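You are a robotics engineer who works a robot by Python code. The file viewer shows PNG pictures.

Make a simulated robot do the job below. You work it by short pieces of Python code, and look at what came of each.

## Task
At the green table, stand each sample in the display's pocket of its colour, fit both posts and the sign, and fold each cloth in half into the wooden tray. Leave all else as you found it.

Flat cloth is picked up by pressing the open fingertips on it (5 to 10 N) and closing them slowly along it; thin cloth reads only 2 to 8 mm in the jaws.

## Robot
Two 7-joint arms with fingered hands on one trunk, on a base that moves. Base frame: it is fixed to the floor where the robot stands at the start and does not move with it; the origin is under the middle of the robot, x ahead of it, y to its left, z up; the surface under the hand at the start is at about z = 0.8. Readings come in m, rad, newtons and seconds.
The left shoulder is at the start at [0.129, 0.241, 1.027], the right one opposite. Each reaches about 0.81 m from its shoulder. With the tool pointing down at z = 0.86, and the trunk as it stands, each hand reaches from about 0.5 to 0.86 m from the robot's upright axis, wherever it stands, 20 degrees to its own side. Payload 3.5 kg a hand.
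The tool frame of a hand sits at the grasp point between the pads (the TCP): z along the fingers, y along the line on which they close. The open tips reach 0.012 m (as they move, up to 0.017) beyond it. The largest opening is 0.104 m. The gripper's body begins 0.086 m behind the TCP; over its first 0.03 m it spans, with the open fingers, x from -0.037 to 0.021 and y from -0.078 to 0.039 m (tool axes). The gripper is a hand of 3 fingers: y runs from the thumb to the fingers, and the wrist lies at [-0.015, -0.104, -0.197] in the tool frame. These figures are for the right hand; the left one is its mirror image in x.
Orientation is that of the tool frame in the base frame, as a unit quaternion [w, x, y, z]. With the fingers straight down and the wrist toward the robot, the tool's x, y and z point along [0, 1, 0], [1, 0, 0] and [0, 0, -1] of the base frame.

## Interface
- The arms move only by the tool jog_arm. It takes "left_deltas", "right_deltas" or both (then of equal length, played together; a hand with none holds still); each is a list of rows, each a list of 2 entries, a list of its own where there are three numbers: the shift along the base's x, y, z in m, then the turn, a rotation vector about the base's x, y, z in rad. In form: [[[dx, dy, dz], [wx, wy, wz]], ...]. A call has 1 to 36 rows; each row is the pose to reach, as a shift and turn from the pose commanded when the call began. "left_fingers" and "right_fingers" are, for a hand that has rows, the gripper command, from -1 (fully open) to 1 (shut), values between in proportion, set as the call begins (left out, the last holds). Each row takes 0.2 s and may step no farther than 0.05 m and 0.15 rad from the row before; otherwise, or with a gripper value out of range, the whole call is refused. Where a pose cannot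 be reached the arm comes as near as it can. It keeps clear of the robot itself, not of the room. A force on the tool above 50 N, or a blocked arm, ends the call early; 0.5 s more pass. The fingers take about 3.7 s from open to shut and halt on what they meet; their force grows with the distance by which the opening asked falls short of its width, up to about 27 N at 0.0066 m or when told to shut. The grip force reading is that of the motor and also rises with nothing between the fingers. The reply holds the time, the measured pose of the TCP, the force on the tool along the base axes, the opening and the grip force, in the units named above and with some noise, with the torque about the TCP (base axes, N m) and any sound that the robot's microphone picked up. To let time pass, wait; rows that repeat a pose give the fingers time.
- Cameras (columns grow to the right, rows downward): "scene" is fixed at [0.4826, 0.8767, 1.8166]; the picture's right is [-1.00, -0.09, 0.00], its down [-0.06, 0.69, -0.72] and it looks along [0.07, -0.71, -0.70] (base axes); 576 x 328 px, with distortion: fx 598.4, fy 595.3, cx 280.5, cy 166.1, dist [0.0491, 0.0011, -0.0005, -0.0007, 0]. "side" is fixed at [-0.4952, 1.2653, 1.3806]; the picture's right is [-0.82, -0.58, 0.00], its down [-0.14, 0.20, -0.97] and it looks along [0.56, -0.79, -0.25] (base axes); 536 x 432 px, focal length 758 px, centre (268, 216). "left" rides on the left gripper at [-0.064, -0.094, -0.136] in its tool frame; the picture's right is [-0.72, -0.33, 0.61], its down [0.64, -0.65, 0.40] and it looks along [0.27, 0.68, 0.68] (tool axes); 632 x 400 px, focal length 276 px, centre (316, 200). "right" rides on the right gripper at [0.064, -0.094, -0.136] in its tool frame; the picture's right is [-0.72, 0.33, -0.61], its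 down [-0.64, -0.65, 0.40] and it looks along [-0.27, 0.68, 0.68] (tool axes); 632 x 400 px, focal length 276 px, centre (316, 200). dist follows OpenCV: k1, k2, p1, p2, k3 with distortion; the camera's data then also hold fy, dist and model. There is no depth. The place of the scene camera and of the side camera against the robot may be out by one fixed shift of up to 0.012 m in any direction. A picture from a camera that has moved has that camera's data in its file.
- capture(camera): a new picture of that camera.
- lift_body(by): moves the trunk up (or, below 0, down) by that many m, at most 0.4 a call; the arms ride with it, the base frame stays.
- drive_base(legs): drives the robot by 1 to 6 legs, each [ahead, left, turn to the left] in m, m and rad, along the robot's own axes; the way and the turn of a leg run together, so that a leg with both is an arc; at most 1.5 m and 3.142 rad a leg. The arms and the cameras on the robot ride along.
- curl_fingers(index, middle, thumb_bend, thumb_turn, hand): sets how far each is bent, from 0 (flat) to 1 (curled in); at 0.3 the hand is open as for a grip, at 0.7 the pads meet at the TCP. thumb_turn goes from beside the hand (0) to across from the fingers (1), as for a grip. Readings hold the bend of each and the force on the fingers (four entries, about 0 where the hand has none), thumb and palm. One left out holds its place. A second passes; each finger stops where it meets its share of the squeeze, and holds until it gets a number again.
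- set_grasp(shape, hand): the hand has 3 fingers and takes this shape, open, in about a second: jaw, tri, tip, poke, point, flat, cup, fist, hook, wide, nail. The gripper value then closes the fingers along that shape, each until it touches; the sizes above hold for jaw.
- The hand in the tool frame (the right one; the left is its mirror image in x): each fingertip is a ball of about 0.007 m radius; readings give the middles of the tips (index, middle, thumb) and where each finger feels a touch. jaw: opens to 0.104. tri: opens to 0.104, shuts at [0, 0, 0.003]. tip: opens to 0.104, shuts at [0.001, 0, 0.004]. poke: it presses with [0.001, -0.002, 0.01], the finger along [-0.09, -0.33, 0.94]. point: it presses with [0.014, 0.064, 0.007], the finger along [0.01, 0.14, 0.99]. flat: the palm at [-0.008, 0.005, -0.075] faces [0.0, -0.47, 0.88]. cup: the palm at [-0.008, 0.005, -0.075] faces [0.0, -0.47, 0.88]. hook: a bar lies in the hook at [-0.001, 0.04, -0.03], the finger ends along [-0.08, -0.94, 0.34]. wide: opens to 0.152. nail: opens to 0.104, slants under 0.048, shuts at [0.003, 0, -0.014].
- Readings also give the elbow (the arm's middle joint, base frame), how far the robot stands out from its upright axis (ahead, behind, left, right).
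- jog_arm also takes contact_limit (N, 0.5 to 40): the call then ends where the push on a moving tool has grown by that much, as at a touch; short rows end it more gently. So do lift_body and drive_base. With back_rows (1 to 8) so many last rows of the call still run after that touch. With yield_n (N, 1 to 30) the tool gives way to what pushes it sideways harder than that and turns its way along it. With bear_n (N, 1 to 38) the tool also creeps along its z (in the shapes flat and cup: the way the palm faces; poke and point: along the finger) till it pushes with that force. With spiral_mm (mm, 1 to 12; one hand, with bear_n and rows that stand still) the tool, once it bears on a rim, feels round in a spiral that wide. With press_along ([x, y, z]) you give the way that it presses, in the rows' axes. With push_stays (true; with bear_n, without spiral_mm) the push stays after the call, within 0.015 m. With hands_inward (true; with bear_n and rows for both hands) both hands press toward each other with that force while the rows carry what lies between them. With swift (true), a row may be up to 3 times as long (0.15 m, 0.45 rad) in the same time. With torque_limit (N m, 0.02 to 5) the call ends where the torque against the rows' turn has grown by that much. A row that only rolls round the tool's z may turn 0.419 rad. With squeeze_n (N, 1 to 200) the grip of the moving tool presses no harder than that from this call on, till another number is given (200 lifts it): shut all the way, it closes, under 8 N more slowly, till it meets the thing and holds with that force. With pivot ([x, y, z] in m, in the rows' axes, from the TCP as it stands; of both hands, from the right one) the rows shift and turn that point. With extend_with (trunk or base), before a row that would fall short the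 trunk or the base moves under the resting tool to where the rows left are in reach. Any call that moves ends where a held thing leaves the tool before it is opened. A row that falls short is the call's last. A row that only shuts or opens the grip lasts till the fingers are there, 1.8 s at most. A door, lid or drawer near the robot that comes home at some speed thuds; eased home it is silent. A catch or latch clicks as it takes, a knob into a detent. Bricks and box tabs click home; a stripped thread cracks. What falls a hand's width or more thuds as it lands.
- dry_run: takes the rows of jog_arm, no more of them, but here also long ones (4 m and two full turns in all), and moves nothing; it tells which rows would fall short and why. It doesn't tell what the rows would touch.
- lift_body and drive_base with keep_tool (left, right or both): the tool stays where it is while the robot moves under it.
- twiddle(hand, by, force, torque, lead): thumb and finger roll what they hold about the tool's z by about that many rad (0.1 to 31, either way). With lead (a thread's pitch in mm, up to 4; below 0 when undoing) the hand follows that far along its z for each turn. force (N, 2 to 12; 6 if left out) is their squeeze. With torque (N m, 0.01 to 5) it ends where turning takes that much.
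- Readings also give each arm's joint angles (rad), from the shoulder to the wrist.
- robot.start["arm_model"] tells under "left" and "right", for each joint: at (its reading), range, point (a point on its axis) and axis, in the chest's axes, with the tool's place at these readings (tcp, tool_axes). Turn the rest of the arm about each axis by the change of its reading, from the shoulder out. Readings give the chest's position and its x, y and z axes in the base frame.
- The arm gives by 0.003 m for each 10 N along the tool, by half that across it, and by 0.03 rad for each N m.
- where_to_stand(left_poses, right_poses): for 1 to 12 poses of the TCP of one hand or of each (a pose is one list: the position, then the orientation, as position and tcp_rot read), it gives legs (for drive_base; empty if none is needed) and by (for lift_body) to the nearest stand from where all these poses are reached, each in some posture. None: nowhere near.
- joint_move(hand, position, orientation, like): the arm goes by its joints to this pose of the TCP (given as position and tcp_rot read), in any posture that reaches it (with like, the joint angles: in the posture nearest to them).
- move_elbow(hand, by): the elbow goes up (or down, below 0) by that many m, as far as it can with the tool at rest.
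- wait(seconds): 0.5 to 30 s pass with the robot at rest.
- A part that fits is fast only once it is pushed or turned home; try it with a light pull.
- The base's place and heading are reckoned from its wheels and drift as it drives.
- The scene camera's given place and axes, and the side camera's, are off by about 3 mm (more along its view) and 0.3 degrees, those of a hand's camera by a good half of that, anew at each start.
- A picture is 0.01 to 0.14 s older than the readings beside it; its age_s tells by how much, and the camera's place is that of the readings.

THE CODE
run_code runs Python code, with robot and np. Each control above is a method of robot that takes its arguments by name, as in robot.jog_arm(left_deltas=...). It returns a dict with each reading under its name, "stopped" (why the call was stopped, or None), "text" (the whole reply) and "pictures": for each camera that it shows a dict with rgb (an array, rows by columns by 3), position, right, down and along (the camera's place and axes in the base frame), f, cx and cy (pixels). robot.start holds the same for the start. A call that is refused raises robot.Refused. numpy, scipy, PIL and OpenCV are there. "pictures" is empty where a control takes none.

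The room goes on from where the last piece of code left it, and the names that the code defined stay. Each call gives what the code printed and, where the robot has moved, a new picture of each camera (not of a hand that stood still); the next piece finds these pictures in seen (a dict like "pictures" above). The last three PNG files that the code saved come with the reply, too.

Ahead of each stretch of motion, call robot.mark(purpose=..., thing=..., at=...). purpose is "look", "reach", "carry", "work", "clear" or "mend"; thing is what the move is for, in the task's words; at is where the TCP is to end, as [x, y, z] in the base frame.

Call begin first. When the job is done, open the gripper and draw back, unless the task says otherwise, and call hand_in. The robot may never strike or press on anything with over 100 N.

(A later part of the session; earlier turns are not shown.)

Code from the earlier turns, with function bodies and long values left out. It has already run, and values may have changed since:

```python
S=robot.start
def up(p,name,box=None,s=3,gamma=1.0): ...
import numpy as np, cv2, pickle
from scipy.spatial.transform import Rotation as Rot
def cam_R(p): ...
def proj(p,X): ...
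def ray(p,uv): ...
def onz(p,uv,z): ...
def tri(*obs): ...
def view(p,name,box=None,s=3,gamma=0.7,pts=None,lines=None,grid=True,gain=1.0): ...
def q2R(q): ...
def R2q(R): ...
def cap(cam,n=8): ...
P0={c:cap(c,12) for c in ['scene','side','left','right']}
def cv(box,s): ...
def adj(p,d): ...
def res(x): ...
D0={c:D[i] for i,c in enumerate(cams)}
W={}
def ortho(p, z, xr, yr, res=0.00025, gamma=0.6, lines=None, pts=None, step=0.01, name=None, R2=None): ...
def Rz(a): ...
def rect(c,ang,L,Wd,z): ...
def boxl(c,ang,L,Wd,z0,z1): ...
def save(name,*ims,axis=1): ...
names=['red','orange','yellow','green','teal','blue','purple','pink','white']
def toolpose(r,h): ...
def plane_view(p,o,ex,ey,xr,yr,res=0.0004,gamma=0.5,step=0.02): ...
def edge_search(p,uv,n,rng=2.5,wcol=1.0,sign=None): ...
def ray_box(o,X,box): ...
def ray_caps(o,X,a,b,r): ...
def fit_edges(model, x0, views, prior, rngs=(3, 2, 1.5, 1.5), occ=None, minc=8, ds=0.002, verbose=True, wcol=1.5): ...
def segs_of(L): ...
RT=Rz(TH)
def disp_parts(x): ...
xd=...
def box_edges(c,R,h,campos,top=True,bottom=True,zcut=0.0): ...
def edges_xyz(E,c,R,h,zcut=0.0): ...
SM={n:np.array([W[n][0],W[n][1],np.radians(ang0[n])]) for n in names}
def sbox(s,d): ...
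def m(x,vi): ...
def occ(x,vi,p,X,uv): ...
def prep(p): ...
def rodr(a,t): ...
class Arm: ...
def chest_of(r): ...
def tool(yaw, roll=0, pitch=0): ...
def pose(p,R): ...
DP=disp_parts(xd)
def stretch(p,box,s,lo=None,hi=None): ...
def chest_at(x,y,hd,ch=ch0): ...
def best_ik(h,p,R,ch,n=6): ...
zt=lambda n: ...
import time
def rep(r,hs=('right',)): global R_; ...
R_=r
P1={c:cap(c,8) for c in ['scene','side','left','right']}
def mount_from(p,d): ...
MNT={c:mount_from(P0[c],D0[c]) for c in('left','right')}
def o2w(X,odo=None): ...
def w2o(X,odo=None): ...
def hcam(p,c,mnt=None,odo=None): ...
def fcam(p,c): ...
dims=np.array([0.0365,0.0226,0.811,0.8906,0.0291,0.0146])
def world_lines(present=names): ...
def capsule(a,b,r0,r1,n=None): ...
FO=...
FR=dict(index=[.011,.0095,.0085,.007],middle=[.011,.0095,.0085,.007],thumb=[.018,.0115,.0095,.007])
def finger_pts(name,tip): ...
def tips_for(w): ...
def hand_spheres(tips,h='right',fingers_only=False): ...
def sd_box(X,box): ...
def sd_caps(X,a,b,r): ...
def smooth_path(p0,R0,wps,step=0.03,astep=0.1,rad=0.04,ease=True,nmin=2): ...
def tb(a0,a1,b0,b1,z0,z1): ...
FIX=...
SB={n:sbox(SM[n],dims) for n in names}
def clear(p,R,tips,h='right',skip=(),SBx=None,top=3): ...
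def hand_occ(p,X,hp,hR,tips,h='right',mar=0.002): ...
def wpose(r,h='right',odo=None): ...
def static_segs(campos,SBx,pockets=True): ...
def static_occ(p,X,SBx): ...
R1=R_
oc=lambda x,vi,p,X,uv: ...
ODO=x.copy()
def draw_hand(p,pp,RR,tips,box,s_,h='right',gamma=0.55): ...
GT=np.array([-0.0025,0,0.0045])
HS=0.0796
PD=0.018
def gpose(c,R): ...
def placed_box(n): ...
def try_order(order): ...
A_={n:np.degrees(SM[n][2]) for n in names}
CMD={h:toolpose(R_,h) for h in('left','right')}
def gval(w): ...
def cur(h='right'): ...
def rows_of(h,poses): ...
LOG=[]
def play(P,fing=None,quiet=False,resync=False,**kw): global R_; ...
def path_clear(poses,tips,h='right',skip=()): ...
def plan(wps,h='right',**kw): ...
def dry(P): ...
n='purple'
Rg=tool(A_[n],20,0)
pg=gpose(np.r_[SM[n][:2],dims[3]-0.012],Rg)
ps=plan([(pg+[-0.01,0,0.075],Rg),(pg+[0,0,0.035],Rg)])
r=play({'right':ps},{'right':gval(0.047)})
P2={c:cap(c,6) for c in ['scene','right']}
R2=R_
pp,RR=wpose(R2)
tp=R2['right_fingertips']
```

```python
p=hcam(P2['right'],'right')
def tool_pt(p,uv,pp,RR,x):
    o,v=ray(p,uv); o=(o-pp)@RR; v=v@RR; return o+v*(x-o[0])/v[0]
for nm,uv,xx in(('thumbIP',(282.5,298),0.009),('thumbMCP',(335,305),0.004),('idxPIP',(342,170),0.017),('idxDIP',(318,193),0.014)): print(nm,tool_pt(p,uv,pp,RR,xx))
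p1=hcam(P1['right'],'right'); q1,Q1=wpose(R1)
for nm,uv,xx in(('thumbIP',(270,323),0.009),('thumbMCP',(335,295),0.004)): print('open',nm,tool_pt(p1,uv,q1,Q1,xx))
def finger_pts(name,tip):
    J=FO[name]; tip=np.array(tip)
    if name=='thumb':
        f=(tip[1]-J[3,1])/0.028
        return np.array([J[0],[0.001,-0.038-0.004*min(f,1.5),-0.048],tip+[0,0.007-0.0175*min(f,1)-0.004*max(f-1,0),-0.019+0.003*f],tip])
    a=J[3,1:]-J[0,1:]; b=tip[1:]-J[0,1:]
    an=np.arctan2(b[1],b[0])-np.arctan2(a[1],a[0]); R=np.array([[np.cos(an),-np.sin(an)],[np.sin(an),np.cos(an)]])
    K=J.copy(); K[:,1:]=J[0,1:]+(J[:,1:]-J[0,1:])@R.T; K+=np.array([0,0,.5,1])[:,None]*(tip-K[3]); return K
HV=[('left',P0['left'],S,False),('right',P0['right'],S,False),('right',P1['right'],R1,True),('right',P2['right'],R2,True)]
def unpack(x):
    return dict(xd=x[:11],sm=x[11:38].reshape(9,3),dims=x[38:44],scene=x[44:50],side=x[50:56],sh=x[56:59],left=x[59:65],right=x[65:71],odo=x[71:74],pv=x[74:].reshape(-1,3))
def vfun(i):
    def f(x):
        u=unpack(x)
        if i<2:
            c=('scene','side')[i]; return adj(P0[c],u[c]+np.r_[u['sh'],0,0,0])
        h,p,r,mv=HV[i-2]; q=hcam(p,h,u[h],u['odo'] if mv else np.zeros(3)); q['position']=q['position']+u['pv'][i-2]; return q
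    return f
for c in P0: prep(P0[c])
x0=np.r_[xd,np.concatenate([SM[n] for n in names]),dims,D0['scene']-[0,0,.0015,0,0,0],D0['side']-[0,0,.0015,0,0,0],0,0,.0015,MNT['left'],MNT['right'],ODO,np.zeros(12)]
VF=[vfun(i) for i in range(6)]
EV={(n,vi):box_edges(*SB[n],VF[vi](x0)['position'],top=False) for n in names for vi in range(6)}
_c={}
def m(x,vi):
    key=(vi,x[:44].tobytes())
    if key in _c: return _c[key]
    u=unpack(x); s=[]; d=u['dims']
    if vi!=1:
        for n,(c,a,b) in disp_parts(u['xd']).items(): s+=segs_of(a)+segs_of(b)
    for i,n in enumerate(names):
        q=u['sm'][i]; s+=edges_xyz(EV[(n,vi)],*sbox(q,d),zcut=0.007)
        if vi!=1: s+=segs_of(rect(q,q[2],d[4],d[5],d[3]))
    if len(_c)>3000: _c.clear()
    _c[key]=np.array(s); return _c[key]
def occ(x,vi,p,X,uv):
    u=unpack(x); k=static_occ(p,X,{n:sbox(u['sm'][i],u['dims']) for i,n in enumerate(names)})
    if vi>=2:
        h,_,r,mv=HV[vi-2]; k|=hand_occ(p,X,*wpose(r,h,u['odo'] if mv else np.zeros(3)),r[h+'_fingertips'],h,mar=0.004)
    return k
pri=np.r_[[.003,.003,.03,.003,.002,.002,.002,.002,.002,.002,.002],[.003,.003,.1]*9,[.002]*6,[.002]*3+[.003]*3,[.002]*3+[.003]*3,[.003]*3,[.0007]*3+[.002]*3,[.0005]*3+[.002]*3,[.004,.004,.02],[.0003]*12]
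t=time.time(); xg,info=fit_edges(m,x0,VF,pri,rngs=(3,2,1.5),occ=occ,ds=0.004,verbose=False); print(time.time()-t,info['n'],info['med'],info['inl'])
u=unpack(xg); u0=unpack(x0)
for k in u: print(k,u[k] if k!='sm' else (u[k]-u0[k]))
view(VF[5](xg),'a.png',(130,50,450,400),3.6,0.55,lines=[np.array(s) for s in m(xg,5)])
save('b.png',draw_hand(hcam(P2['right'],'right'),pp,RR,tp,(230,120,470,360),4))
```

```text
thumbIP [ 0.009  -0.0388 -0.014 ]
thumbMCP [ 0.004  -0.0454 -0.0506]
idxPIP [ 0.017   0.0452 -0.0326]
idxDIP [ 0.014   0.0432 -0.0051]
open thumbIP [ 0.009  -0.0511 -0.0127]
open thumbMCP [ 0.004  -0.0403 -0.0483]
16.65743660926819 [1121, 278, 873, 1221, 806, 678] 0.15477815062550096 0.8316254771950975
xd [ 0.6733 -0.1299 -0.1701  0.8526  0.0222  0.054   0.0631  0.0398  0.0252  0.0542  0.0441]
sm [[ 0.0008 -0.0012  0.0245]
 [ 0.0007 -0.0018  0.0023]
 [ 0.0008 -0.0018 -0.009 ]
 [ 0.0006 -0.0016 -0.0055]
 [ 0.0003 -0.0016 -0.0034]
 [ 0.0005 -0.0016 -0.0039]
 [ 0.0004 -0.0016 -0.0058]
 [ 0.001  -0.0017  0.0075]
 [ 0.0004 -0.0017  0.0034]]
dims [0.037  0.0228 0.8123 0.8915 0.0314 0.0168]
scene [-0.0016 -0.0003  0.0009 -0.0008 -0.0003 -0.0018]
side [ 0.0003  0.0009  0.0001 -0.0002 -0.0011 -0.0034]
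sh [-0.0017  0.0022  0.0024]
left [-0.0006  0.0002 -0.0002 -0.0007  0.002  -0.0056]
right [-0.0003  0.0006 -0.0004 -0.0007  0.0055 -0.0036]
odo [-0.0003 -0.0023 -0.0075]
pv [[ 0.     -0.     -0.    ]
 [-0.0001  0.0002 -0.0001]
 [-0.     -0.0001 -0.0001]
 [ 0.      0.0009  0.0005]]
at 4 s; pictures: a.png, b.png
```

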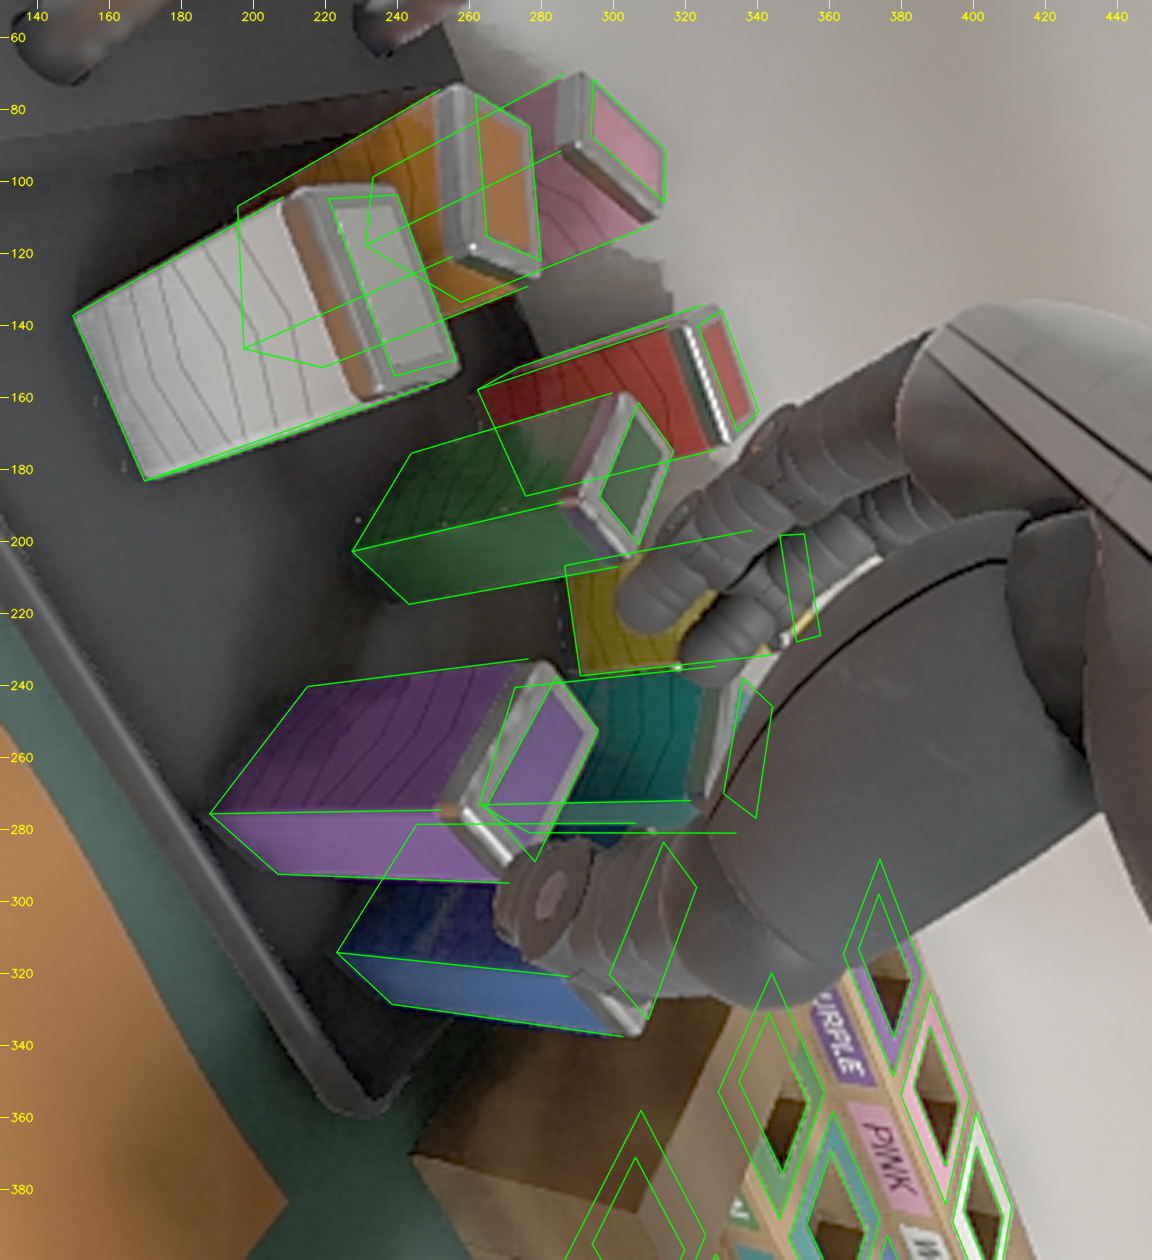

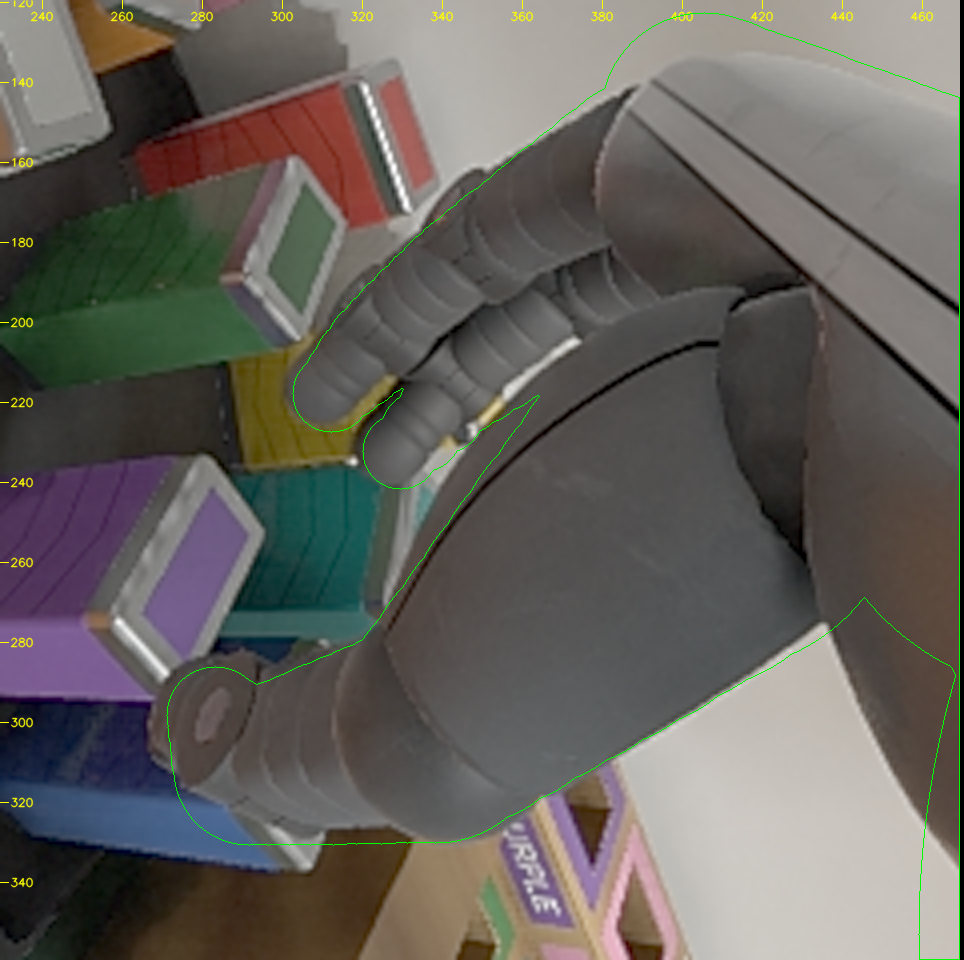

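```python
FC=dict(index=np.array([[0.012,0.028,-0.070],[0.010,0.041,-0.033],[0.008,0.040,-0.007],[0.0057,0.030,0.004]]),
        middle=np.array([[-0.014,0.035,-0.076],[-0.013,0.049,-0.033],[-0.012,0.042,-0.006],[-0.0115,0.0301,0.004]]),
        thumb=np.array([[0.002,-0.022,-0.080],[0.001,-0.042,-0.048],[0.001,-0.039,-0.014],[0.0006,-0.0307,0.0034]]))
FO['thumb'][2]=[0.001,-0.051,-0.014]; FR['thumb']=[.021,.012,.0095,.007]
def finger_pts(name,tip):
    tip=np.array(tip); f=(tip[1]-FO[name][3,1])/(FC[name][3,1]-FO[name][3,1])
    K=FO[name]+f*(FC[name]-FO[name]); K+=np.array([0,0,.7,1])[:,None]*(tip-K[3]); return K
def hand_spheres(tips,h='right',fingers_only=False):
    tips=np.array(tips,float)*([1,1,1] if h=='right' else [-1,1,1]); out=[]; lab=[]
    for n,t in zip(('index','middle','thumb'),tips):
        K=finger_pts(n,t)
        for i in range(3): c=capsule(K[i],K[i+1],FR[n][i],FR[n][i+1]); out.append(c); lab+=[n+str(i)]*len(c)
    for x in(-0.016,0,0.012):
        c=capsule([x,0.026,-0.08],[x,-0.04,-0.115],0.012,0.016); out.append(c); lab+=['palm']*len(c)
    if not fingers_only:
        for nm,c in(('flange',capsule([-0.012,-0.062,-0.138],[-0.015,-0.104,-0.197],0.037,0.047)),('cam',capsule([0.066,-0.101,-0.143],[0.068,-0.108,-0.150],0.019,0.019)),('camarm',capsule([0.066,-0.106,-0.148],[0.0,-0.07,-0.145],0.009,0.009))):
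            out.append(c); lab+=[nm]*len(c)
    s=np.concatenate(out)
    if h=='left': s[:,0]*=-1
    return s,lab
_c={}
def m(x,vi):
    key=(vi,x[:44].tobytes())
    if key in _c: return _c[key]
    u=unpack(x); s=[]; d=u['dims']
    if vi!=1:
        for n,(c,a,b) in disp_parts(u['xd']).items(): s+=segs_of(a)+segs_of(b)
    for i,n in enumerate(names):
        q=u['sm'][i]; s+=edges_xyz(EV[(n,vi)],*sbox(q,d),zcut=0.007)
    if len(_c)>3000: _c.clear()
    _c[key]=np.array(s); return _c[key]
xg2=xg.copy(); xg2[41]=0.8912; xg2[42:44]=[0.029,0.0146]
xg,info=fit_edges(m,xg2,VF,pri,rngs=(1.5,1.2),occ=occ,ds=0.004,verbose=False); print(info['n'],info['med'],info['inl'])
u=unpack(xg)
for k in u: print(k,u[k] if k!='sm' else (u[k]-u0[k]))
pc=VF[5](xg); c5=cv((230,120),5)
for zz in(0.890,0.891,0.892):
    Q=np.array([onz(pc,c5(*q),zz) for q in[(268,611),(308,663),(218,821),(172,768)]]); print(zz,Q.mean(0)[:2]-u['sm'][names.index('purple')][:2],np.linalg.norm(Q-np.roll(Q,1,0),axis=1))
```

```text
[1034, 270, 672, 1088, 611, 551] 0.13267275078417037 0.9107903454803596
xd [ 0.6734 -0.1299 -0.1694  0.8528  0.0222  0.054   0.0631  0.0398  0.0252  0.0542  0.0441]
sm [[ 0.001  -0.0013  0.0244]
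 [ 0.0005 -0.0019 -0.0095]
 [ 0.0008 -0.0018 -0.0099]
 [ 0.0007 -0.0015 -0.002 ]
 [ 0.0005 -0.0016 -0.0027]
 [ 0.0004 -0.0016 -0.0018]
 [ 0.0003 -0.0016 -0.0026]
 [ 0.001  -0.0016  0.0097]
 [ 0.0002 -0.0018  0.0063]]
dims [0.0371 0.0228 0.8123 0.8912 0.029  0.0146]
scene [-0.0021 -0.001   0.002   0.001  -0.0008 -0.0005]
side [ 0.0003  0.0011 -0.0003 -0.0004 -0.0006 -0.0024]
sh [-0.0029  0.0012  0.0036]
left [-0.0004  0.0001 -0.0001 -0.0011  0.0022 -0.0067]
right [-0.0004  0.0004 -0.0004 -0.001   0.0057 -0.0042]
odo [-0.0002 -0.0024 -0.007 ]
pv [[ 0.     -0.     -0.0001]
 [-0.      0.0002  0.0003]
 [-0.     -0.     -0.0002]
 [ 0.      0.0008  0.0004]]
0.89 [-0.0006  0.001 ] [0.0286 0.0115 0.0287 0.0113]
0.891 [-0.0014  0.0018] [0.0284 0.0114 0.0285 0.0112]
0.892 [-0.0022  0.0026] [0.0281 0.0114 0.0283 0.0112]
at 4 s; pictures: none, as the robot has not moved
```

```python
xd=u['xd'].copy(); DP=disp_parts(xd); dims=u['dims'].copy(); dims[0]=0.0369; dims[1]=0.0226; dims[3]=0.891; HS=dims[3]-dims[2]
for i,n in enumerate(names): SM[n]=u['sm'][i].copy()
SB={n:sbox(SM[n],dims) for n in names}; A_={n:np.degrees(SM[n][2]) for n in names}
for c in('scene','side'): D0[c]=u[c]+np.r_[u['sh'],0,0,0]
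MNT={c:u[c].copy() for c in('left','right')}; ODO=u['odo'].copy()
sh=np.array([0.0007,-0.0017,0.0007])
for k in W: W[k]=W[k]+sh
FIX={k:(b[0]+sh,b[1],b[2]) for k,b in FIX.items()}; POSTS={'postA':(W['postAb'],W['postA']),'postB':(W['postBb'],W['postB'])}; posts=list(POSTS.values())
n='purple'; Rg=tool(A_[n],20,0); pg=gpose(np.r_[SM[n][:2]-u['pv'][3][:2]*0.7,dims[3]-0.013],Rg)
ps=plan([(pg+[0,0,0.018],Rg),(pg,Rg)],step=0.012)
print(pg-cur()[0],len(ps),path_clear(ps,R_['right_fingertips'],skip=(n,)))
r=play({'right':ps},contact_limit=None) if False else play({'right':ps})
Pg=cap('right',3); view(hcam(Pg,'right'),'a.png',(200,150,400,340),5,0.55,lines=world_lines())
if not r['stopped'] and max(r['right_finger forces'])<0.5:
    r=play({'right':[cur()]},{'right':1.0},squeeze_n=10); print(r['right_fingertips'])
```

```text
[ 0.001  -0.0028 -0.0356] 5 ((6.0, 'green', 'index1'), 4)
right err mm [-0.1 -0.2  0. ] deg [-0.13 -0.1  -0.12]
t 5.6 stopped None
right p [0.6501, 0.1178, 0.8814] F [1.5, 0.5, -0.5] M [-0.1, 0.16, -0.04] w 0.0459 gf 0.1 bend [0.52, 0.52, 0.52, 1.0] ff [0.1, 0.0, 0.1, 0.0, 0.0, 0.1]
right joints allow a turn about the tool's z of: [1.92, -2.443]
right err mm [-0.1  0.  -0.2] deg [-0.13 -0.1  -0.12]
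t 6.9 stopped None
right p [0.6501, 0.118, 0.8812] F [1.3, 0.3, -0.2] M [-0.09, 0.14, -0.04] w 0.0357 gf 10.3 bend [0.57, 0.57, 0.56, 1.0] ff [5.4, 3.3, 0.2, 0.0, 8.7, 0.1]
right joints allow a turn about the tool's z of: [1.92, -2.443]
[[0.0061, 0.0238, 0.0038], [-0.0107, 0.0246, 0.0032], [0.001, -0.0233, 0.0012]]
at 7 s; pictures: scene, right, side, a.png
```

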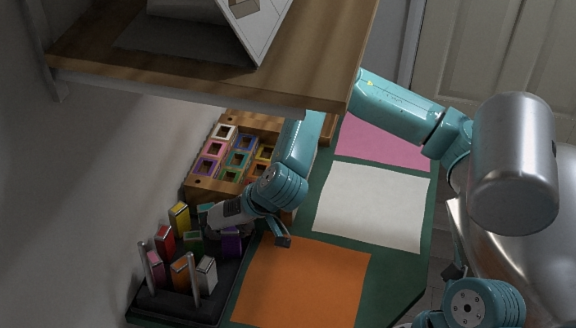

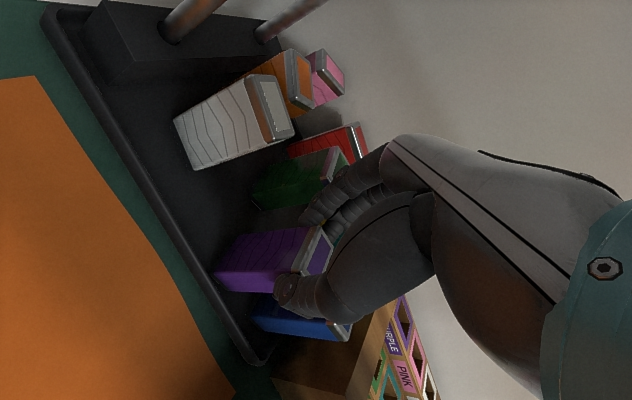

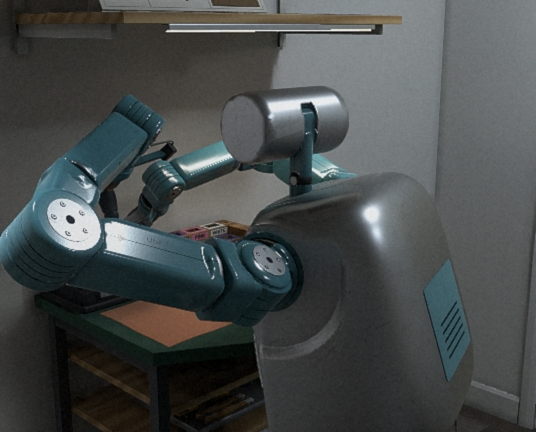

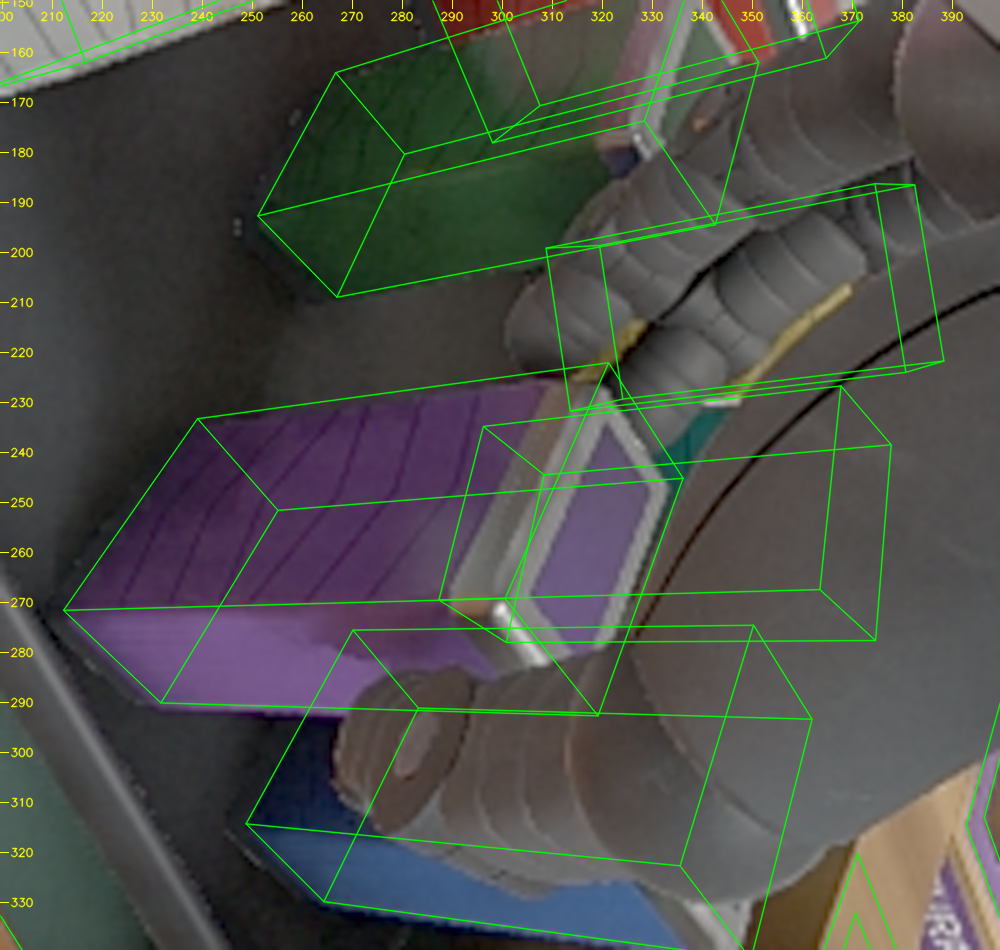

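```python
HH=np.array([dims[0]/2,dims[1]/2,HS/2])
def held_box(x,ref,pp,RR):
    # ref=(centre,R) in the tool frame; x: shift (tool axes) and turn about the grasp point
    dR=Rot.from_rotvec(x[3:6]).as_matrix(); c=GT+dR@(ref[0]-GT)+x[:3]
    return (pp+RR@c,RR@dR@ref[1],HH)
def ref_from(box,pp,RR): return ((box[0]-pp)@RR,RR.T@box[1])
def loc_cam(pr,r,SBx,extra=(),pri=(.0012,.0012,.0008,.002,.002,.003),h='right',verbose=True,rngs=(2.5,1.5,1.2)):
    # small shift of the whole hand (camera and tool) that makes the fixed things line up
    p=hcam(pr,h); pp,RR=wpose(r,h); segs=np.array(static_segs(p['position'],{}))
    segs=np.array(list(segs)+[s for b in SBx.values() for s in edges_xyz(box_edges(*b,p['position'],top=False),*b,zcut=0.007)]+DISP_SEGS(p['position']))
    def vf(x):
        dR=Rot.from_rotvec(x[3:]).as_matrix(); q=adj(p,np.r_[x[:3]+(dR-np.eye(3))@(p['position']-pp),x[3:]]); return q
    def oc(x,vi,q,X,uv):
        k=static_occ(p,X,SBx)|hand_occ(p,X,pp,RR,r[h+'_fingertips'],h,mar=0.003)
        for b in extra: k|=ray_box(np.array(p['position']),X,(b[0],b[1],b[2]+0.003))
        return k
    x,info=fit_edges(lambda x,vi:segs,np.zeros(6),[vf],pri,rngs=rngs,occ=oc,ds=0.003,verbose=False)
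    if verbose: print('hand offset mm',(x[:3]*1000).round(2),'deg',np.degrees(x[3:]).round(2),info['n'],round(info['med'],2),round(info['inl'],2))
    return vf(x),pp+x[:3],Rot.from_rotvec(x[3:]).as_matrix()@RR,x
def DISP_SEGS(c): return []
def fit_held(p,pp,RR,tips,ref,SBx,ps=None,rngs=(6,3,1.5,1.2),x0=np.zeros(6),pri=(.002,.001,.002,.08,.08,.08),h='right',verbose=True):
    vs=[p]+([ps] if ps is not None else [])
    E=[box_edges(*held_box(x0,ref,pp,RR),v['position'],top=False) for v in vs]
    def mm(x,vi):
        b=held_box(x,ref,pp,RR); s=edges_xyz(E[vi],*b,zcut=0.007)
        if vi==0: # line under the cap
            bb=(b[0]-b[1][:,2]*CAP/2,b[1],b[2]-[0,0,CAP/2]); s+=edges_xyz([e for e in box_edges(*held_box(x0,ref,pp,RR),p['position']) if e[0]!=2 and e[4]==1 and e[5]],*bb) if CAP else []
        return s
    def oc(x,vi,q,X,uv):
        k=static_occ(q,X,SBx)|hand_occ(q,X,pp,RR,tips,h,mar=0.002 if vi==0 else 0.004)
        if vi==1:
            s,_=hand_spheres(tips,h); Cc=pp+s[:,:3]@RR.T
            for c,rr in zip(Cc[::3],s[::3,3]): k|=ray_caps(np.array(q['position']),X,c,c+1e-4,rr+0.002)
        return k
    x,info=fit_edges(mm,x0,vs,pri,rngs=rngs,occ=oc,ds=0.002,verbose=False,minc=5)
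    b=held_box(x,ref,pp,RR)
    if verbose: print('held shift mm',(x[:3]*1000).round(2),'deg',np.degrees(x[3:]).round(2),info['n'],round(info['med'],2),round(info['inl'],2),'sd',(info['sd']*[1e3,1e3,1e3,57,57,57]).round(2))
    return b,x
CAP=0
def blines(b):
    c,R,h=b; return [c+L@R.T for L in boxl([0,0],0,2*h[0],2*h[1],-h[2],h[2])]
def tilt(b): z=b[1][:,2]@RT; return np.degrees(z[:2]).round(2)
Pg=cap('right',6); others={k:v for k,v in SB.items() if k!=n}
p,pp,RR,dx=loc_cam(Pg,R_,others,extra=[SB[n]])
ref=ref_from(SB[n],pp,RR); b,xh=fit_held(p,pp,RR,R_['right_fingertips'],ref,others)
print('tilt',tilt(b),'bottom',b[0]-b[1][:,2]*HH[2])
view(p,'a.png',(200,150,400,340),5,0.5,lines=blines(b))
```

```text
hand offset mm [0.38 0.93 0.11] deg [-0.01  0.08 -0.04] [560] 0.15 0.86
held shift mm [ 1.05 -0.35  1.37] deg [-0.38 -0.38  0.91] [117] 0.11 0.97 sd [0.64 0.5  0.71 0.6  0.73 0.32]
tilt [-0.74  0.2 ] bottom [0.6516 0.1124 0.8107]
at 7 s; pictures: a.png
```

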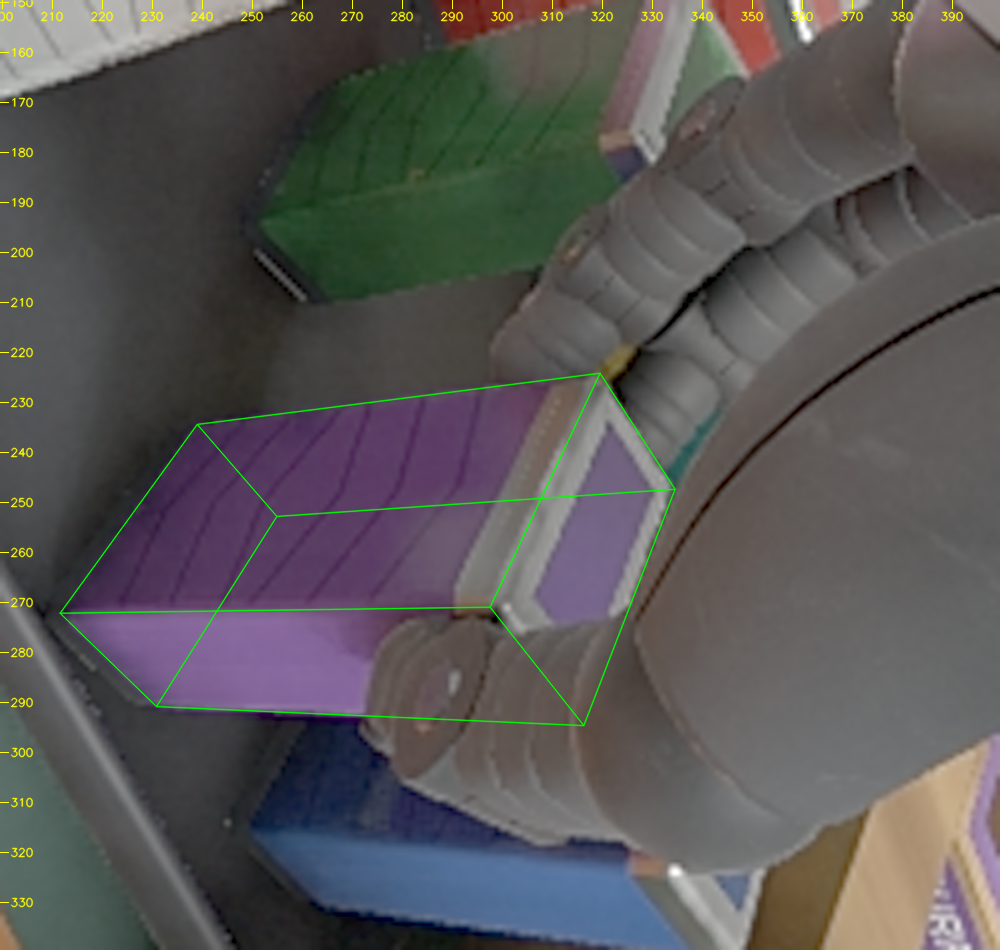

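```python
FOOT=0.006
def bottom(b): return b[0]-b[1][:,2]*(HH[2]+FOOT)
def box_pts(b):
    g=np.array([[i,j,k] for i in(-1,0,1) for j in(-1,0,1) for k in(-1,-.5,0,.5,1)],float)*b[2]; g[:,2]-=FOOT*(g[:,2]<-0.03)
    return b[0]+g@b[1].T
def held_clear(poses,ref,skip):
    out=[]
    for i,(p,R) in enumerate(poses):
        X=box_pts((p+R@ref[0],R@ref[1],HH))
        for k,b in list(FIX.items())+list(SB.items()):
            if k not in skip: out.append((round(float(sd_box(X,b).min())*1000,1),k,i))
        for k,(a,b) in POSTS.items(): out.append((round(float(sd_caps(X,a,b,0.0055).min())*1000,1),k,i))
    return sorted(out)[:2]
def place_pose(n,ref,yaw_hint,hgt):
    # tool pose that holds the sample upright with its foot hgt above the pocket's rim
    best=None
    for k in(0,1):
        Rb=Rz(xd[2]+np.pi/2+k*np.pi); R=Rb@ref[1].T; yaw=np.degrees(np.arctan2(R[1,1],R[0,1]))
        e=abs((yaw-yaw_hint+180)%360-180)
        if best is None or e<best[0]: best=(e,R)
    R=best[1]; c=DP[n][0]+[0,0,hgt+FOOT+HH[2]]
    return c-R@ref[0],R
def carry(n,ref,yaw_hint,lift=0.105,hgt=0.012,via=None,go=True,over=0.02):
    p0,R0=cur(); p1,R1=place_pose(n,ref,yaw_hint,hgt); zt=max(p0[2]+lift,p1[2]+over)
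    wps=[(np.r_[p0[:2],zt],R0,0.025)]+(via or [])+[(np.r_[p1[:2],zt],R1,0.03),(p1,R1)]
    ps=plan(wps); print(len(ps),'hand',path_clear(ps,R_['right_fingertips'],skip=(n,)),'held',held_clear(ps,ref,(n,)),dry({'right':ps}))
    if go:
        robot.mark(purpose='carry',thing=n+' sample',at=w2o(p1-[0,0,hgt+PD]).tolist()); play({'right':ps})
    return ps
REF=ref_from(SB[n],pp,RR)
ps=carry(n,REF,80,go=False)
```

```text
19 hand ((10.9, 'green', 'index1'), 0) held [(12.2, 'tier2', 18), (16.2, 'table', 0)] every row is in reach
at 7 s; pictures: scene, side
```

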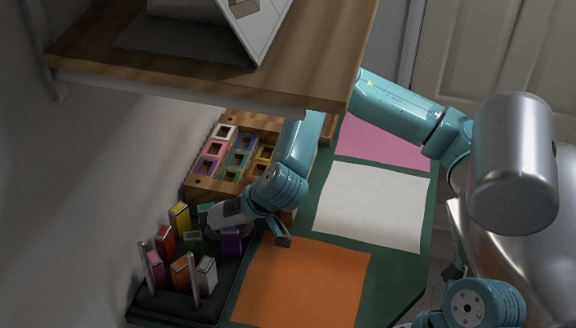

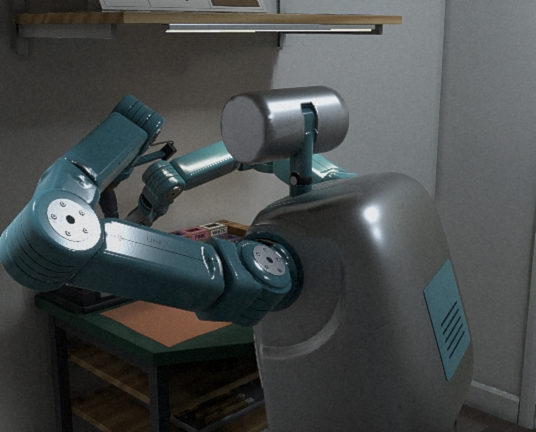

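```python
ps=carry(n,REF,80); SB.pop(n)
def check_held(n,ref,save_='a.png',x0=np.zeros(6),use_scene=True):
    Pg=cap('right',6); Ps=fcam(cap('scene',6),'scene'); r=R_
    pp0,RR0=wpose(r); b0=held_box(x0,ref,pp0,RR0)
    p,pp,RR,dx=loc_cam(Pg,r,SB,extra=[(b0[0]-b0[1][:,2]*0.003,b0[1],b0[2]+[0,0,0.003])])
    b,xh=fit_held(p,pp,RR,r['right_fingertips'],ref,SB,ps=Ps if use_scene else None,x0=x0)
    e=(bottom(b)-DP[n][0])@Rz(xd[2]); ya=(np.degrees(np.arctan2(b[1][1,0],b[1][0,0])-xd[2]))%180-90
    print('foot vs pocket (a,b,z) mm',(e*1000).round(2),'tilt',tilt(b),'yaw',round(ya,2))
    L=blines(b)+[q for v in DP.values() for q in v[1:2]]
    uv=proj(p,DP[n][0]+[0,0,0.04])[0]; us=proj(Ps,DP[n][0]+[0,0,0.05])[0]
    save(save_,view(p,None,(uv[0]-85,uv[1]-85,uv[0]+95,uv[1]+85),5,0.55,lines=L),view(Ps,None,(us[0]-35,us[1]-50,us[0]+45,us[1]+45),8,0.55,lines=L))
    return b,pp,RR,dx
b,pp,RR,dx=check_held(n,REF)
```

```text
19 hand ((10.9, 'green', 'index1'), 0) held [(12.2, 'tier2', 18), (16.2, 'table', 0)] every row is in reach
right err mm [-0.  -0.3 -0.3] deg [-0.17 -0.07 -0.12]
t 11.1 stopped None
right p [0.7339, -0.0732, 0.9616] F [1.3, 0.8, 0.3] M [-0.19, 0.15, 0.07] w 0.0348 gf 10.0 bend [0.57, 0.57, 0.56, 1.0] ff [5.5, 3.1, 0.1, 0.0, 8.5, 0.0]
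right joints allow a turn about the tool's z of: [4.014, -0.873]
hand offset mm [-0.45  1.51  0.81] deg [-0.19  0.   -0.02] [1027] 0.22 0.79
held shift mm [-0.72  0.65  1.35] deg [0.88 0.5  1.03] [118, 82] 0.12 0.83 sd [0.35 0.32 0.23 0.32 0.39 0.26]
foot vs pocket (a,b,z) mm [-0.01  0.72 11.5 ] tilt [0.39 0.81] yaw -1.41
at 11 s; pictures: scene, right, side, a.png
```

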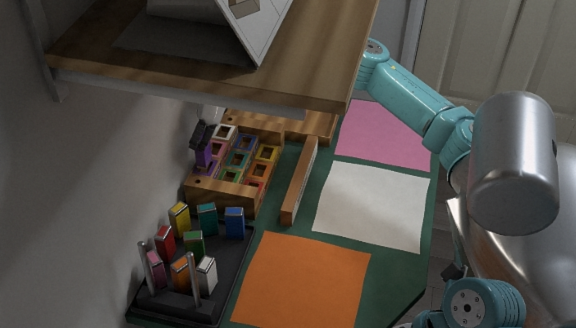

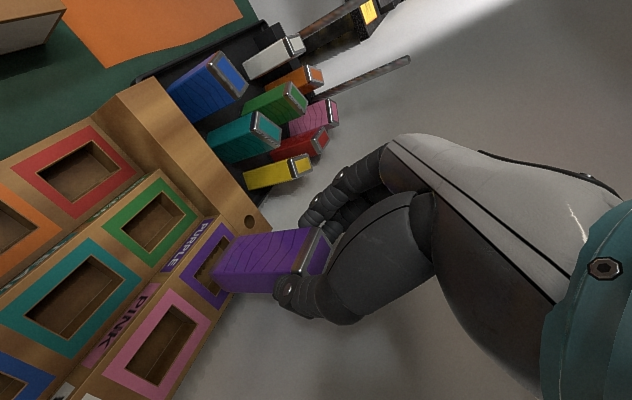

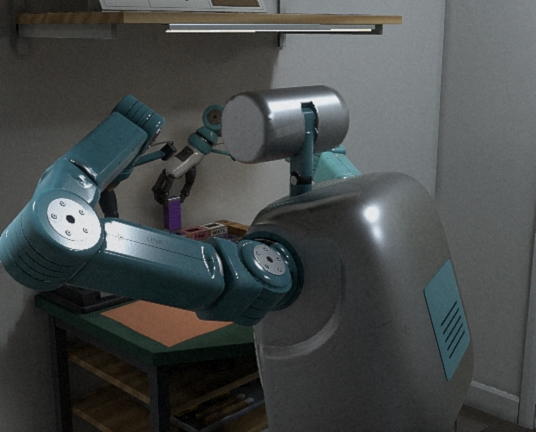

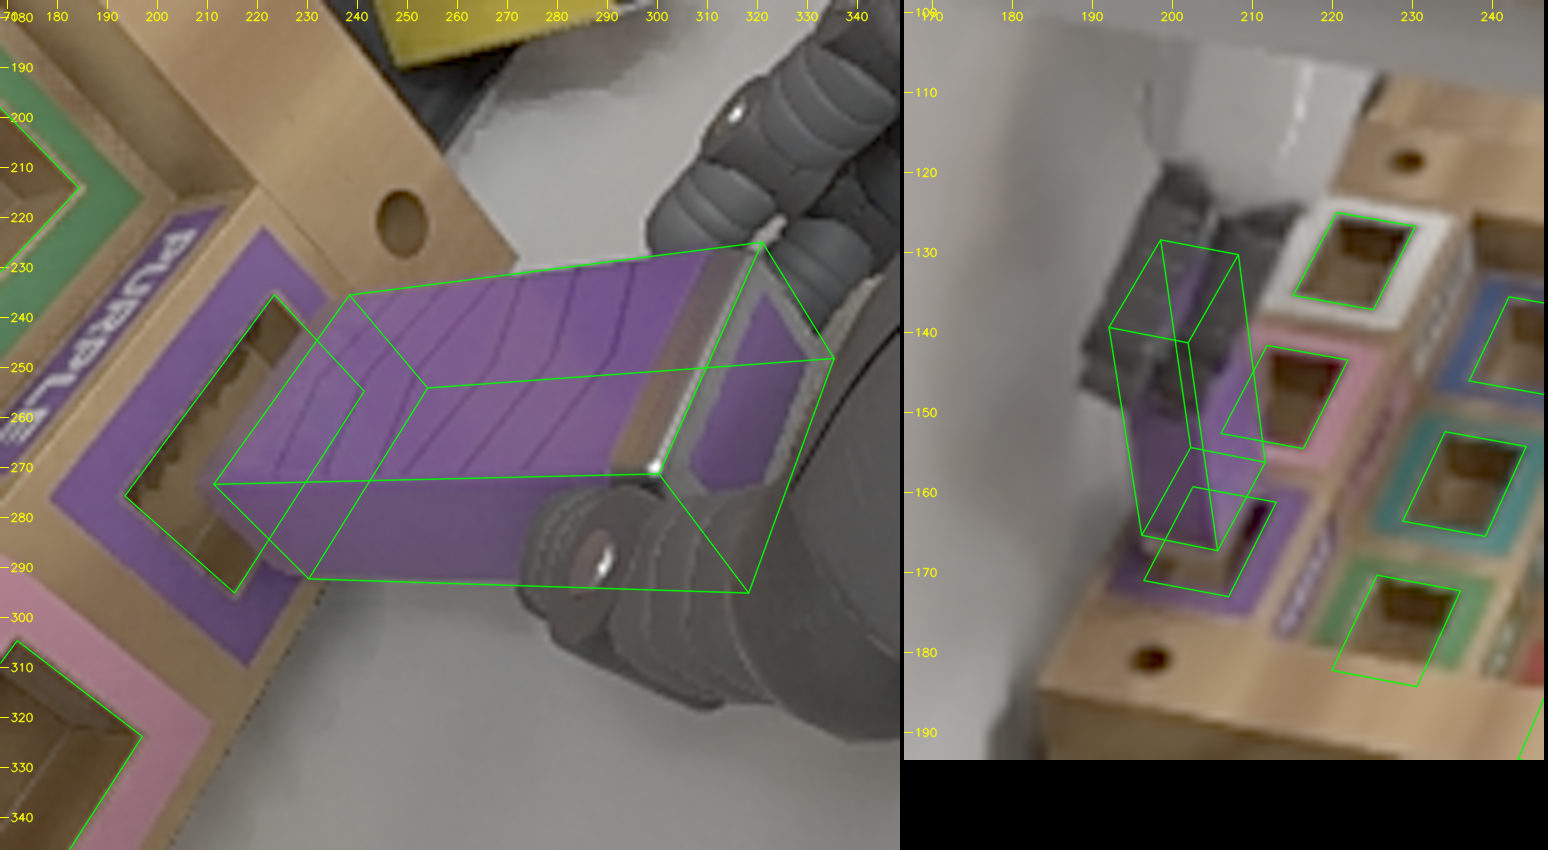

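```python
def rel_pose(n,b,hgt,frac=1.0):
    # commanded pose that brings the measured box b upright with its foot hgt over the rim
    Rb=min((Rz(xd[2]+np.pi/2+k*np.pi) for k in(0,1)),key=lambda R:Rot.from_matrix(R@b[1].T).magnitude())
    dR=Rot.from_rotvec(frac*Rot.from_matrix(Rb@b[1].T).as_rotvec()).as_matrix(); p0,R0=cur()
    return DP[n][0]+[0,0,hgt]+dR@(p0-bottom(b)),dR@R0
def insert(n,b,depth,lim=3.0):
    h0=(bottom(b)-DP[n][0])[2]
    hs=[h for h in(0.007,0.003) if h<h0-0.001]+list(np.arange(-0.002,-depth+0.001,-0.005))+[-depth]
    ps=[rel_pose(n,b,h) for h in hs]; z0=cur()[0][2]
    r=play({'right':ps},contact_limit=lim)
    print('foot depth mm',round((z0-wpose(r)[0][2]-h0)*1000,1)); return r
r=insert(n,b,0.026)
```

```text
right err mm [0.2 0.2 8.4] deg [-0.02  0.02 -0.21]
t 13.2 stopped stopped in row 8 (right hand): the force on the tool changed by as much as was asked; the commanded pose now lies on the row's line, as far along as the tool got
right p [0.7334, -0.0745, 0.9328] F [1.3, 0.6, 1.0] M [-0.08, 0.14, 0.06] w 0.0351 gf 10.0 bend [0.57, 0.57, 0.55, 1.0] ff [5.5, 3.1, 0.0, 0.0, 8.8, 0.0]
right joints allow a turn about the tool's z of: [4.014, -1.047] | stopped in row 8 (right hand): the force on the tool changed by as much as was asked; the commanded pose now lies on the row's line, as far along as the tool got
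foot depth mm 17.6
at 13 s; pictures: scene, right, side
```

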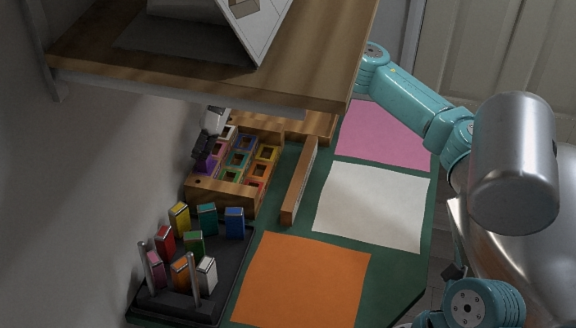

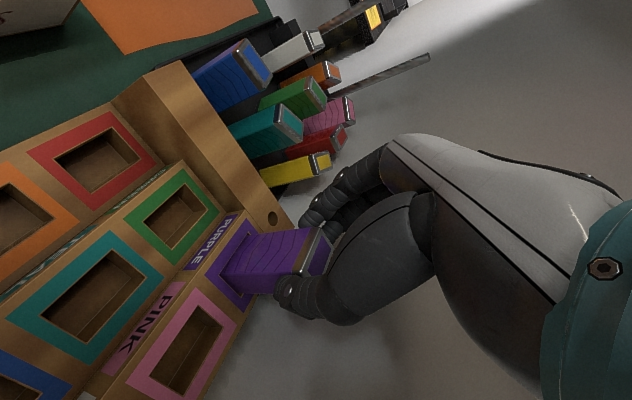

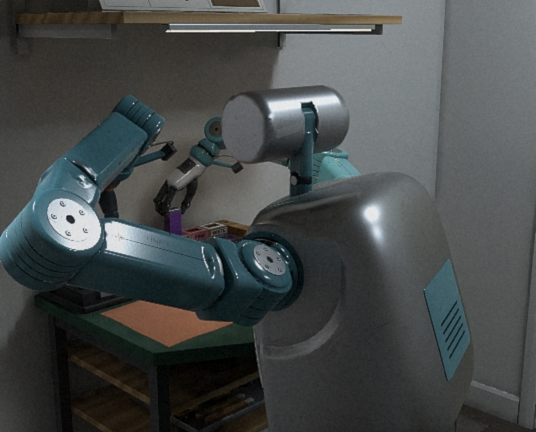

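```python
Pg=cap('right',6); Pd=fcam(cap('side',8),'side'); Ps=fcam(cap('scene',6),'scene')
p,pp,RR,dx=loc_cam(Pg,R_,SB,extra=[placed_box('purple')])
view(p,'a.png',(40,120,340,390),4,0.5,lines=[v[1]-[0,0,0.017] for k,v in DP.items() if k in('red','green','teal','pink')]+[DP['purple'][1]])
save('b.png',draw_hand(Pd,pp,RR,R_['right_fingertips'],(140,110,260,245),7,gamma=0.45),draw_hand(Ps,pp,RR,R_['right_fingertips'],(175,95,250,185),8,gamma=0.45))
PD=0.0175
def placed_box(n): 
    c=DP[n][0]; return (np.r_[c[:2],c[2]-PD+FOOT+HS/2],Rz(xd[2]+np.pi/2),HH)
SB['purple']=placed_box('purple')
def scan(n,gone,placed,modes,ros,pis,dep=0.011,h='right'):
    S1={k:v for k,v in SB.items() if k not in gone and k!=n}; S1.update({k:placed_box(k) for k in placed}); out=[]
    for mode,y0 in modes:
        w=dims[0] if mode=='N' else dims[1]; y1=np.degrees(xd[2])+(90 if mode=='N' else 0)
        for ro in ros:
            for pi in pis:
                R=tool(y0,ro,pi); a=clear(gpose(np.r_[SM[n][:2],dims[3]-dep],R),R,tips_for(w+0.006),SBx=S1,top=1)[0]
                R=tool(y1,ro,pi); b=clear(gpose(placed_box(n)[0]+[0,0,HS/2-dep],R),R,tips_for(w+0.005),SBx=S1,top=1)[0]
                out.append((min(a[0],b[0]),mode,ro,pi,a,b))
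    print(n)
    for mode in set(m_[0] for m_ in modes):
      for pi in pis: print('  ',max(o for o in out if o[3]==pi and o[1]==mode))
ros=range(-30,61,10)
scan('blue',[],[],[('W',A_['blue']+90)],ros,(0,))
scan('teal',['blue'],['blue'],[('W',A_['teal']+90),('N',A_['teal'])],ros,(0,10))
scan('yellow',['blue','teal'],['blue','teal'],[('N',A_['yellow'])],ros,(0,5,10),0.009)
scan('green',['blue','teal','yellow'],['blue','teal','yellow'],[('N',A_['green'])],ros,(0,5,10))
g=['blue','teal','yellow','green']
scan('white',g,g,[('N',A_['white'])],ros,(0,5,10))
scan('orange',g+['white'],g+['white'],[('N',A_['orange']),('W',A_['orange']-90)],ros,(0,5,10))
scan('red',g+['white','orange'],g+['white','orange'],[('N',A_['red'])],ros,(0,5,10,15),0.009)
scan('pink',g+['white','orange','red'],g+['white','orange','red'],[('N',A_['pink']),('W',A_['pink']-90)],ros,(0,10,15,20,25))
```

```text
hand offset mm [-0.6   1.41  0.45] deg [-0.26 -0.01 -0.06] [935] 0.22 0.77
blue
   (23.9, 'W', -10, 0, (23.9, 'blockL', 'thumb2'), (25.9, 'tier2', 'middle2'))
teal
   (-1.5, 'N', 50, 0, (2.7, 'yellow', 'middle1'), (-1.5, 'blue', 'thumb1'))
   (-5.4, 'N', -10, 10, (-4.7, 'yellow', 'middle1'), (-5.4, 'blue', 'thumb1'))
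   (10.1, 'W', 10, 0, (10.1, 'wall', 'flange'), (16.2, 'purple', 'index0'))
   (11.6, 'W', 20, 10, (16.7, 'wall', 'flange'), (11.6, 'purple', 'index0'))
yellow
   (-0.4, 'N', 10, 0, (-0.4, 'red', 'index1'), (7.6, 'blockR', 'thumb2'))
   (1.1, 'N', 10, 5, (1.1, 'red', 'index1'), (5.2, 'blockR', 'thumb2'))
   (3.1, 'N', 10, 10, (3.1, 'wall', 'middle1'), (3.1, 'blockR', 'thumb2'))
green
   (-0.2, 'N', 0, 0, (-0.2, 'red', 'middle1'), (0.2, 'teal', 'thumb1'))
   (-2.9, 'N', -10, 5, (0.5, 'red', 'middle1'), (-2.9, 'teal', 'thumb1'))
   (-5.4, 'N', -10, 10, (2.2, 'red', 'middle1'), (-5.4, 'teal', 'thumb1'))
white
   (5.1, 'N', 10, 0, (5.1, 'postB', 'middle0'), (14.7, 'wall', 'flange'))
   (7.0, 'N', 10, 5, (7.0, 'postB', 'middle0'), (12.9, 'wall', 'flange'))
   (9.4, 'N', 10, 10, (9.4, 'postB', 'middle0'), (10.9, 'wall', 'flange'))
orange
   (0.4, 'N', -10, 0, (2.6, 'postA', 'middle0'), (0.4, 'yellow', 'thumb2'))
   (-2.9, 'N', -10, 5, (5.9, 'postA', 'middle0'), (-2.9, 'yellow', 'thumb1'))
   (-5.4, 'N', -10, 10, (9.6, 'postA', 'middle0'), (-5.4, 'yellow', 'thumb1'))
   (-6.0, 'W', -30, 0, (7.4, 'pink', 'index1'), (-6.0, 'teal', 'middle1'))
   (-3.2, 'W', -30, 5, (9.1, 'pink', 'index2'), (-3.2, 'teal', 'middle1'))
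   (-0.6, 'W', -30, 10, (10.3, 'pink', 'index2'), (-0.6, 'teal', 'middle1'))
red
   (0.8, 'N', 10, 0, (1.2, 'pink', 'middle1'), (0.8, 'orange', 'thumb2'))
   (-2.3, 'N', 10, 5, (1.6, 'wall', 'flange'), (-2.3, 'orange', 'thumb1'))
   (-5.2, 'N', 10, 10, (-0.4, 'wall', 'flange'), (-5.2, 'orange', 'thumb1'))
   (-7.3, 'N', 10, 15, (-2.6, 'wall', 'flange'), (-7.3, 'orange', 'thumb1'))
pink
   (-3.7, 'N', 50, 0, (5.2, 'wall', 'flange'), (-3.7, 'purple', 'middle1'))
   (-17.9, 'N', 60, 10, (-17.9, 'wall', 'flange'), (-5.5, 'white', 'thumb1'))
   (-36.5, 'N', 60, 15, (-36.5, 'wall', 'flange'), (-8.2, 'white', 'thumb1'))
   (-55.0, 'N', 60, 20, (-55.0, 'wall', 'flange'), (-9.7, 'white', 'thumb1'))
   (-73.3, 'N', 60, 25, (-73.3, 'wall', 'flange'), (-12.2, 'white', 'thumb1'))
   (-14.7, 'W', 50, 0, (-11.5, 'postB', 'flange'), (-14.7, 'wall', 'middle0'))
   (-8.0, 'W', 20, 10, (-5.4, 'postA', 'index0'), (-8.0, 'wall', 'middle0'))
   (-4.1, 'W', 20, 15, (-2.3, 'postA', 'index0'), (-4.1, 'wall', 'middle0'))
   (0.0, 'W', 20, 20, (0.0, 'postA', 'index0'), (-0.0, 'wall', 'middle0'))
   (2.7, 'W', 10, 25, (5.4, 'wall', 'middle1'), (2.7, 'wall', 'middle1'))
at 13 s; pictures: a.png, b.png
```

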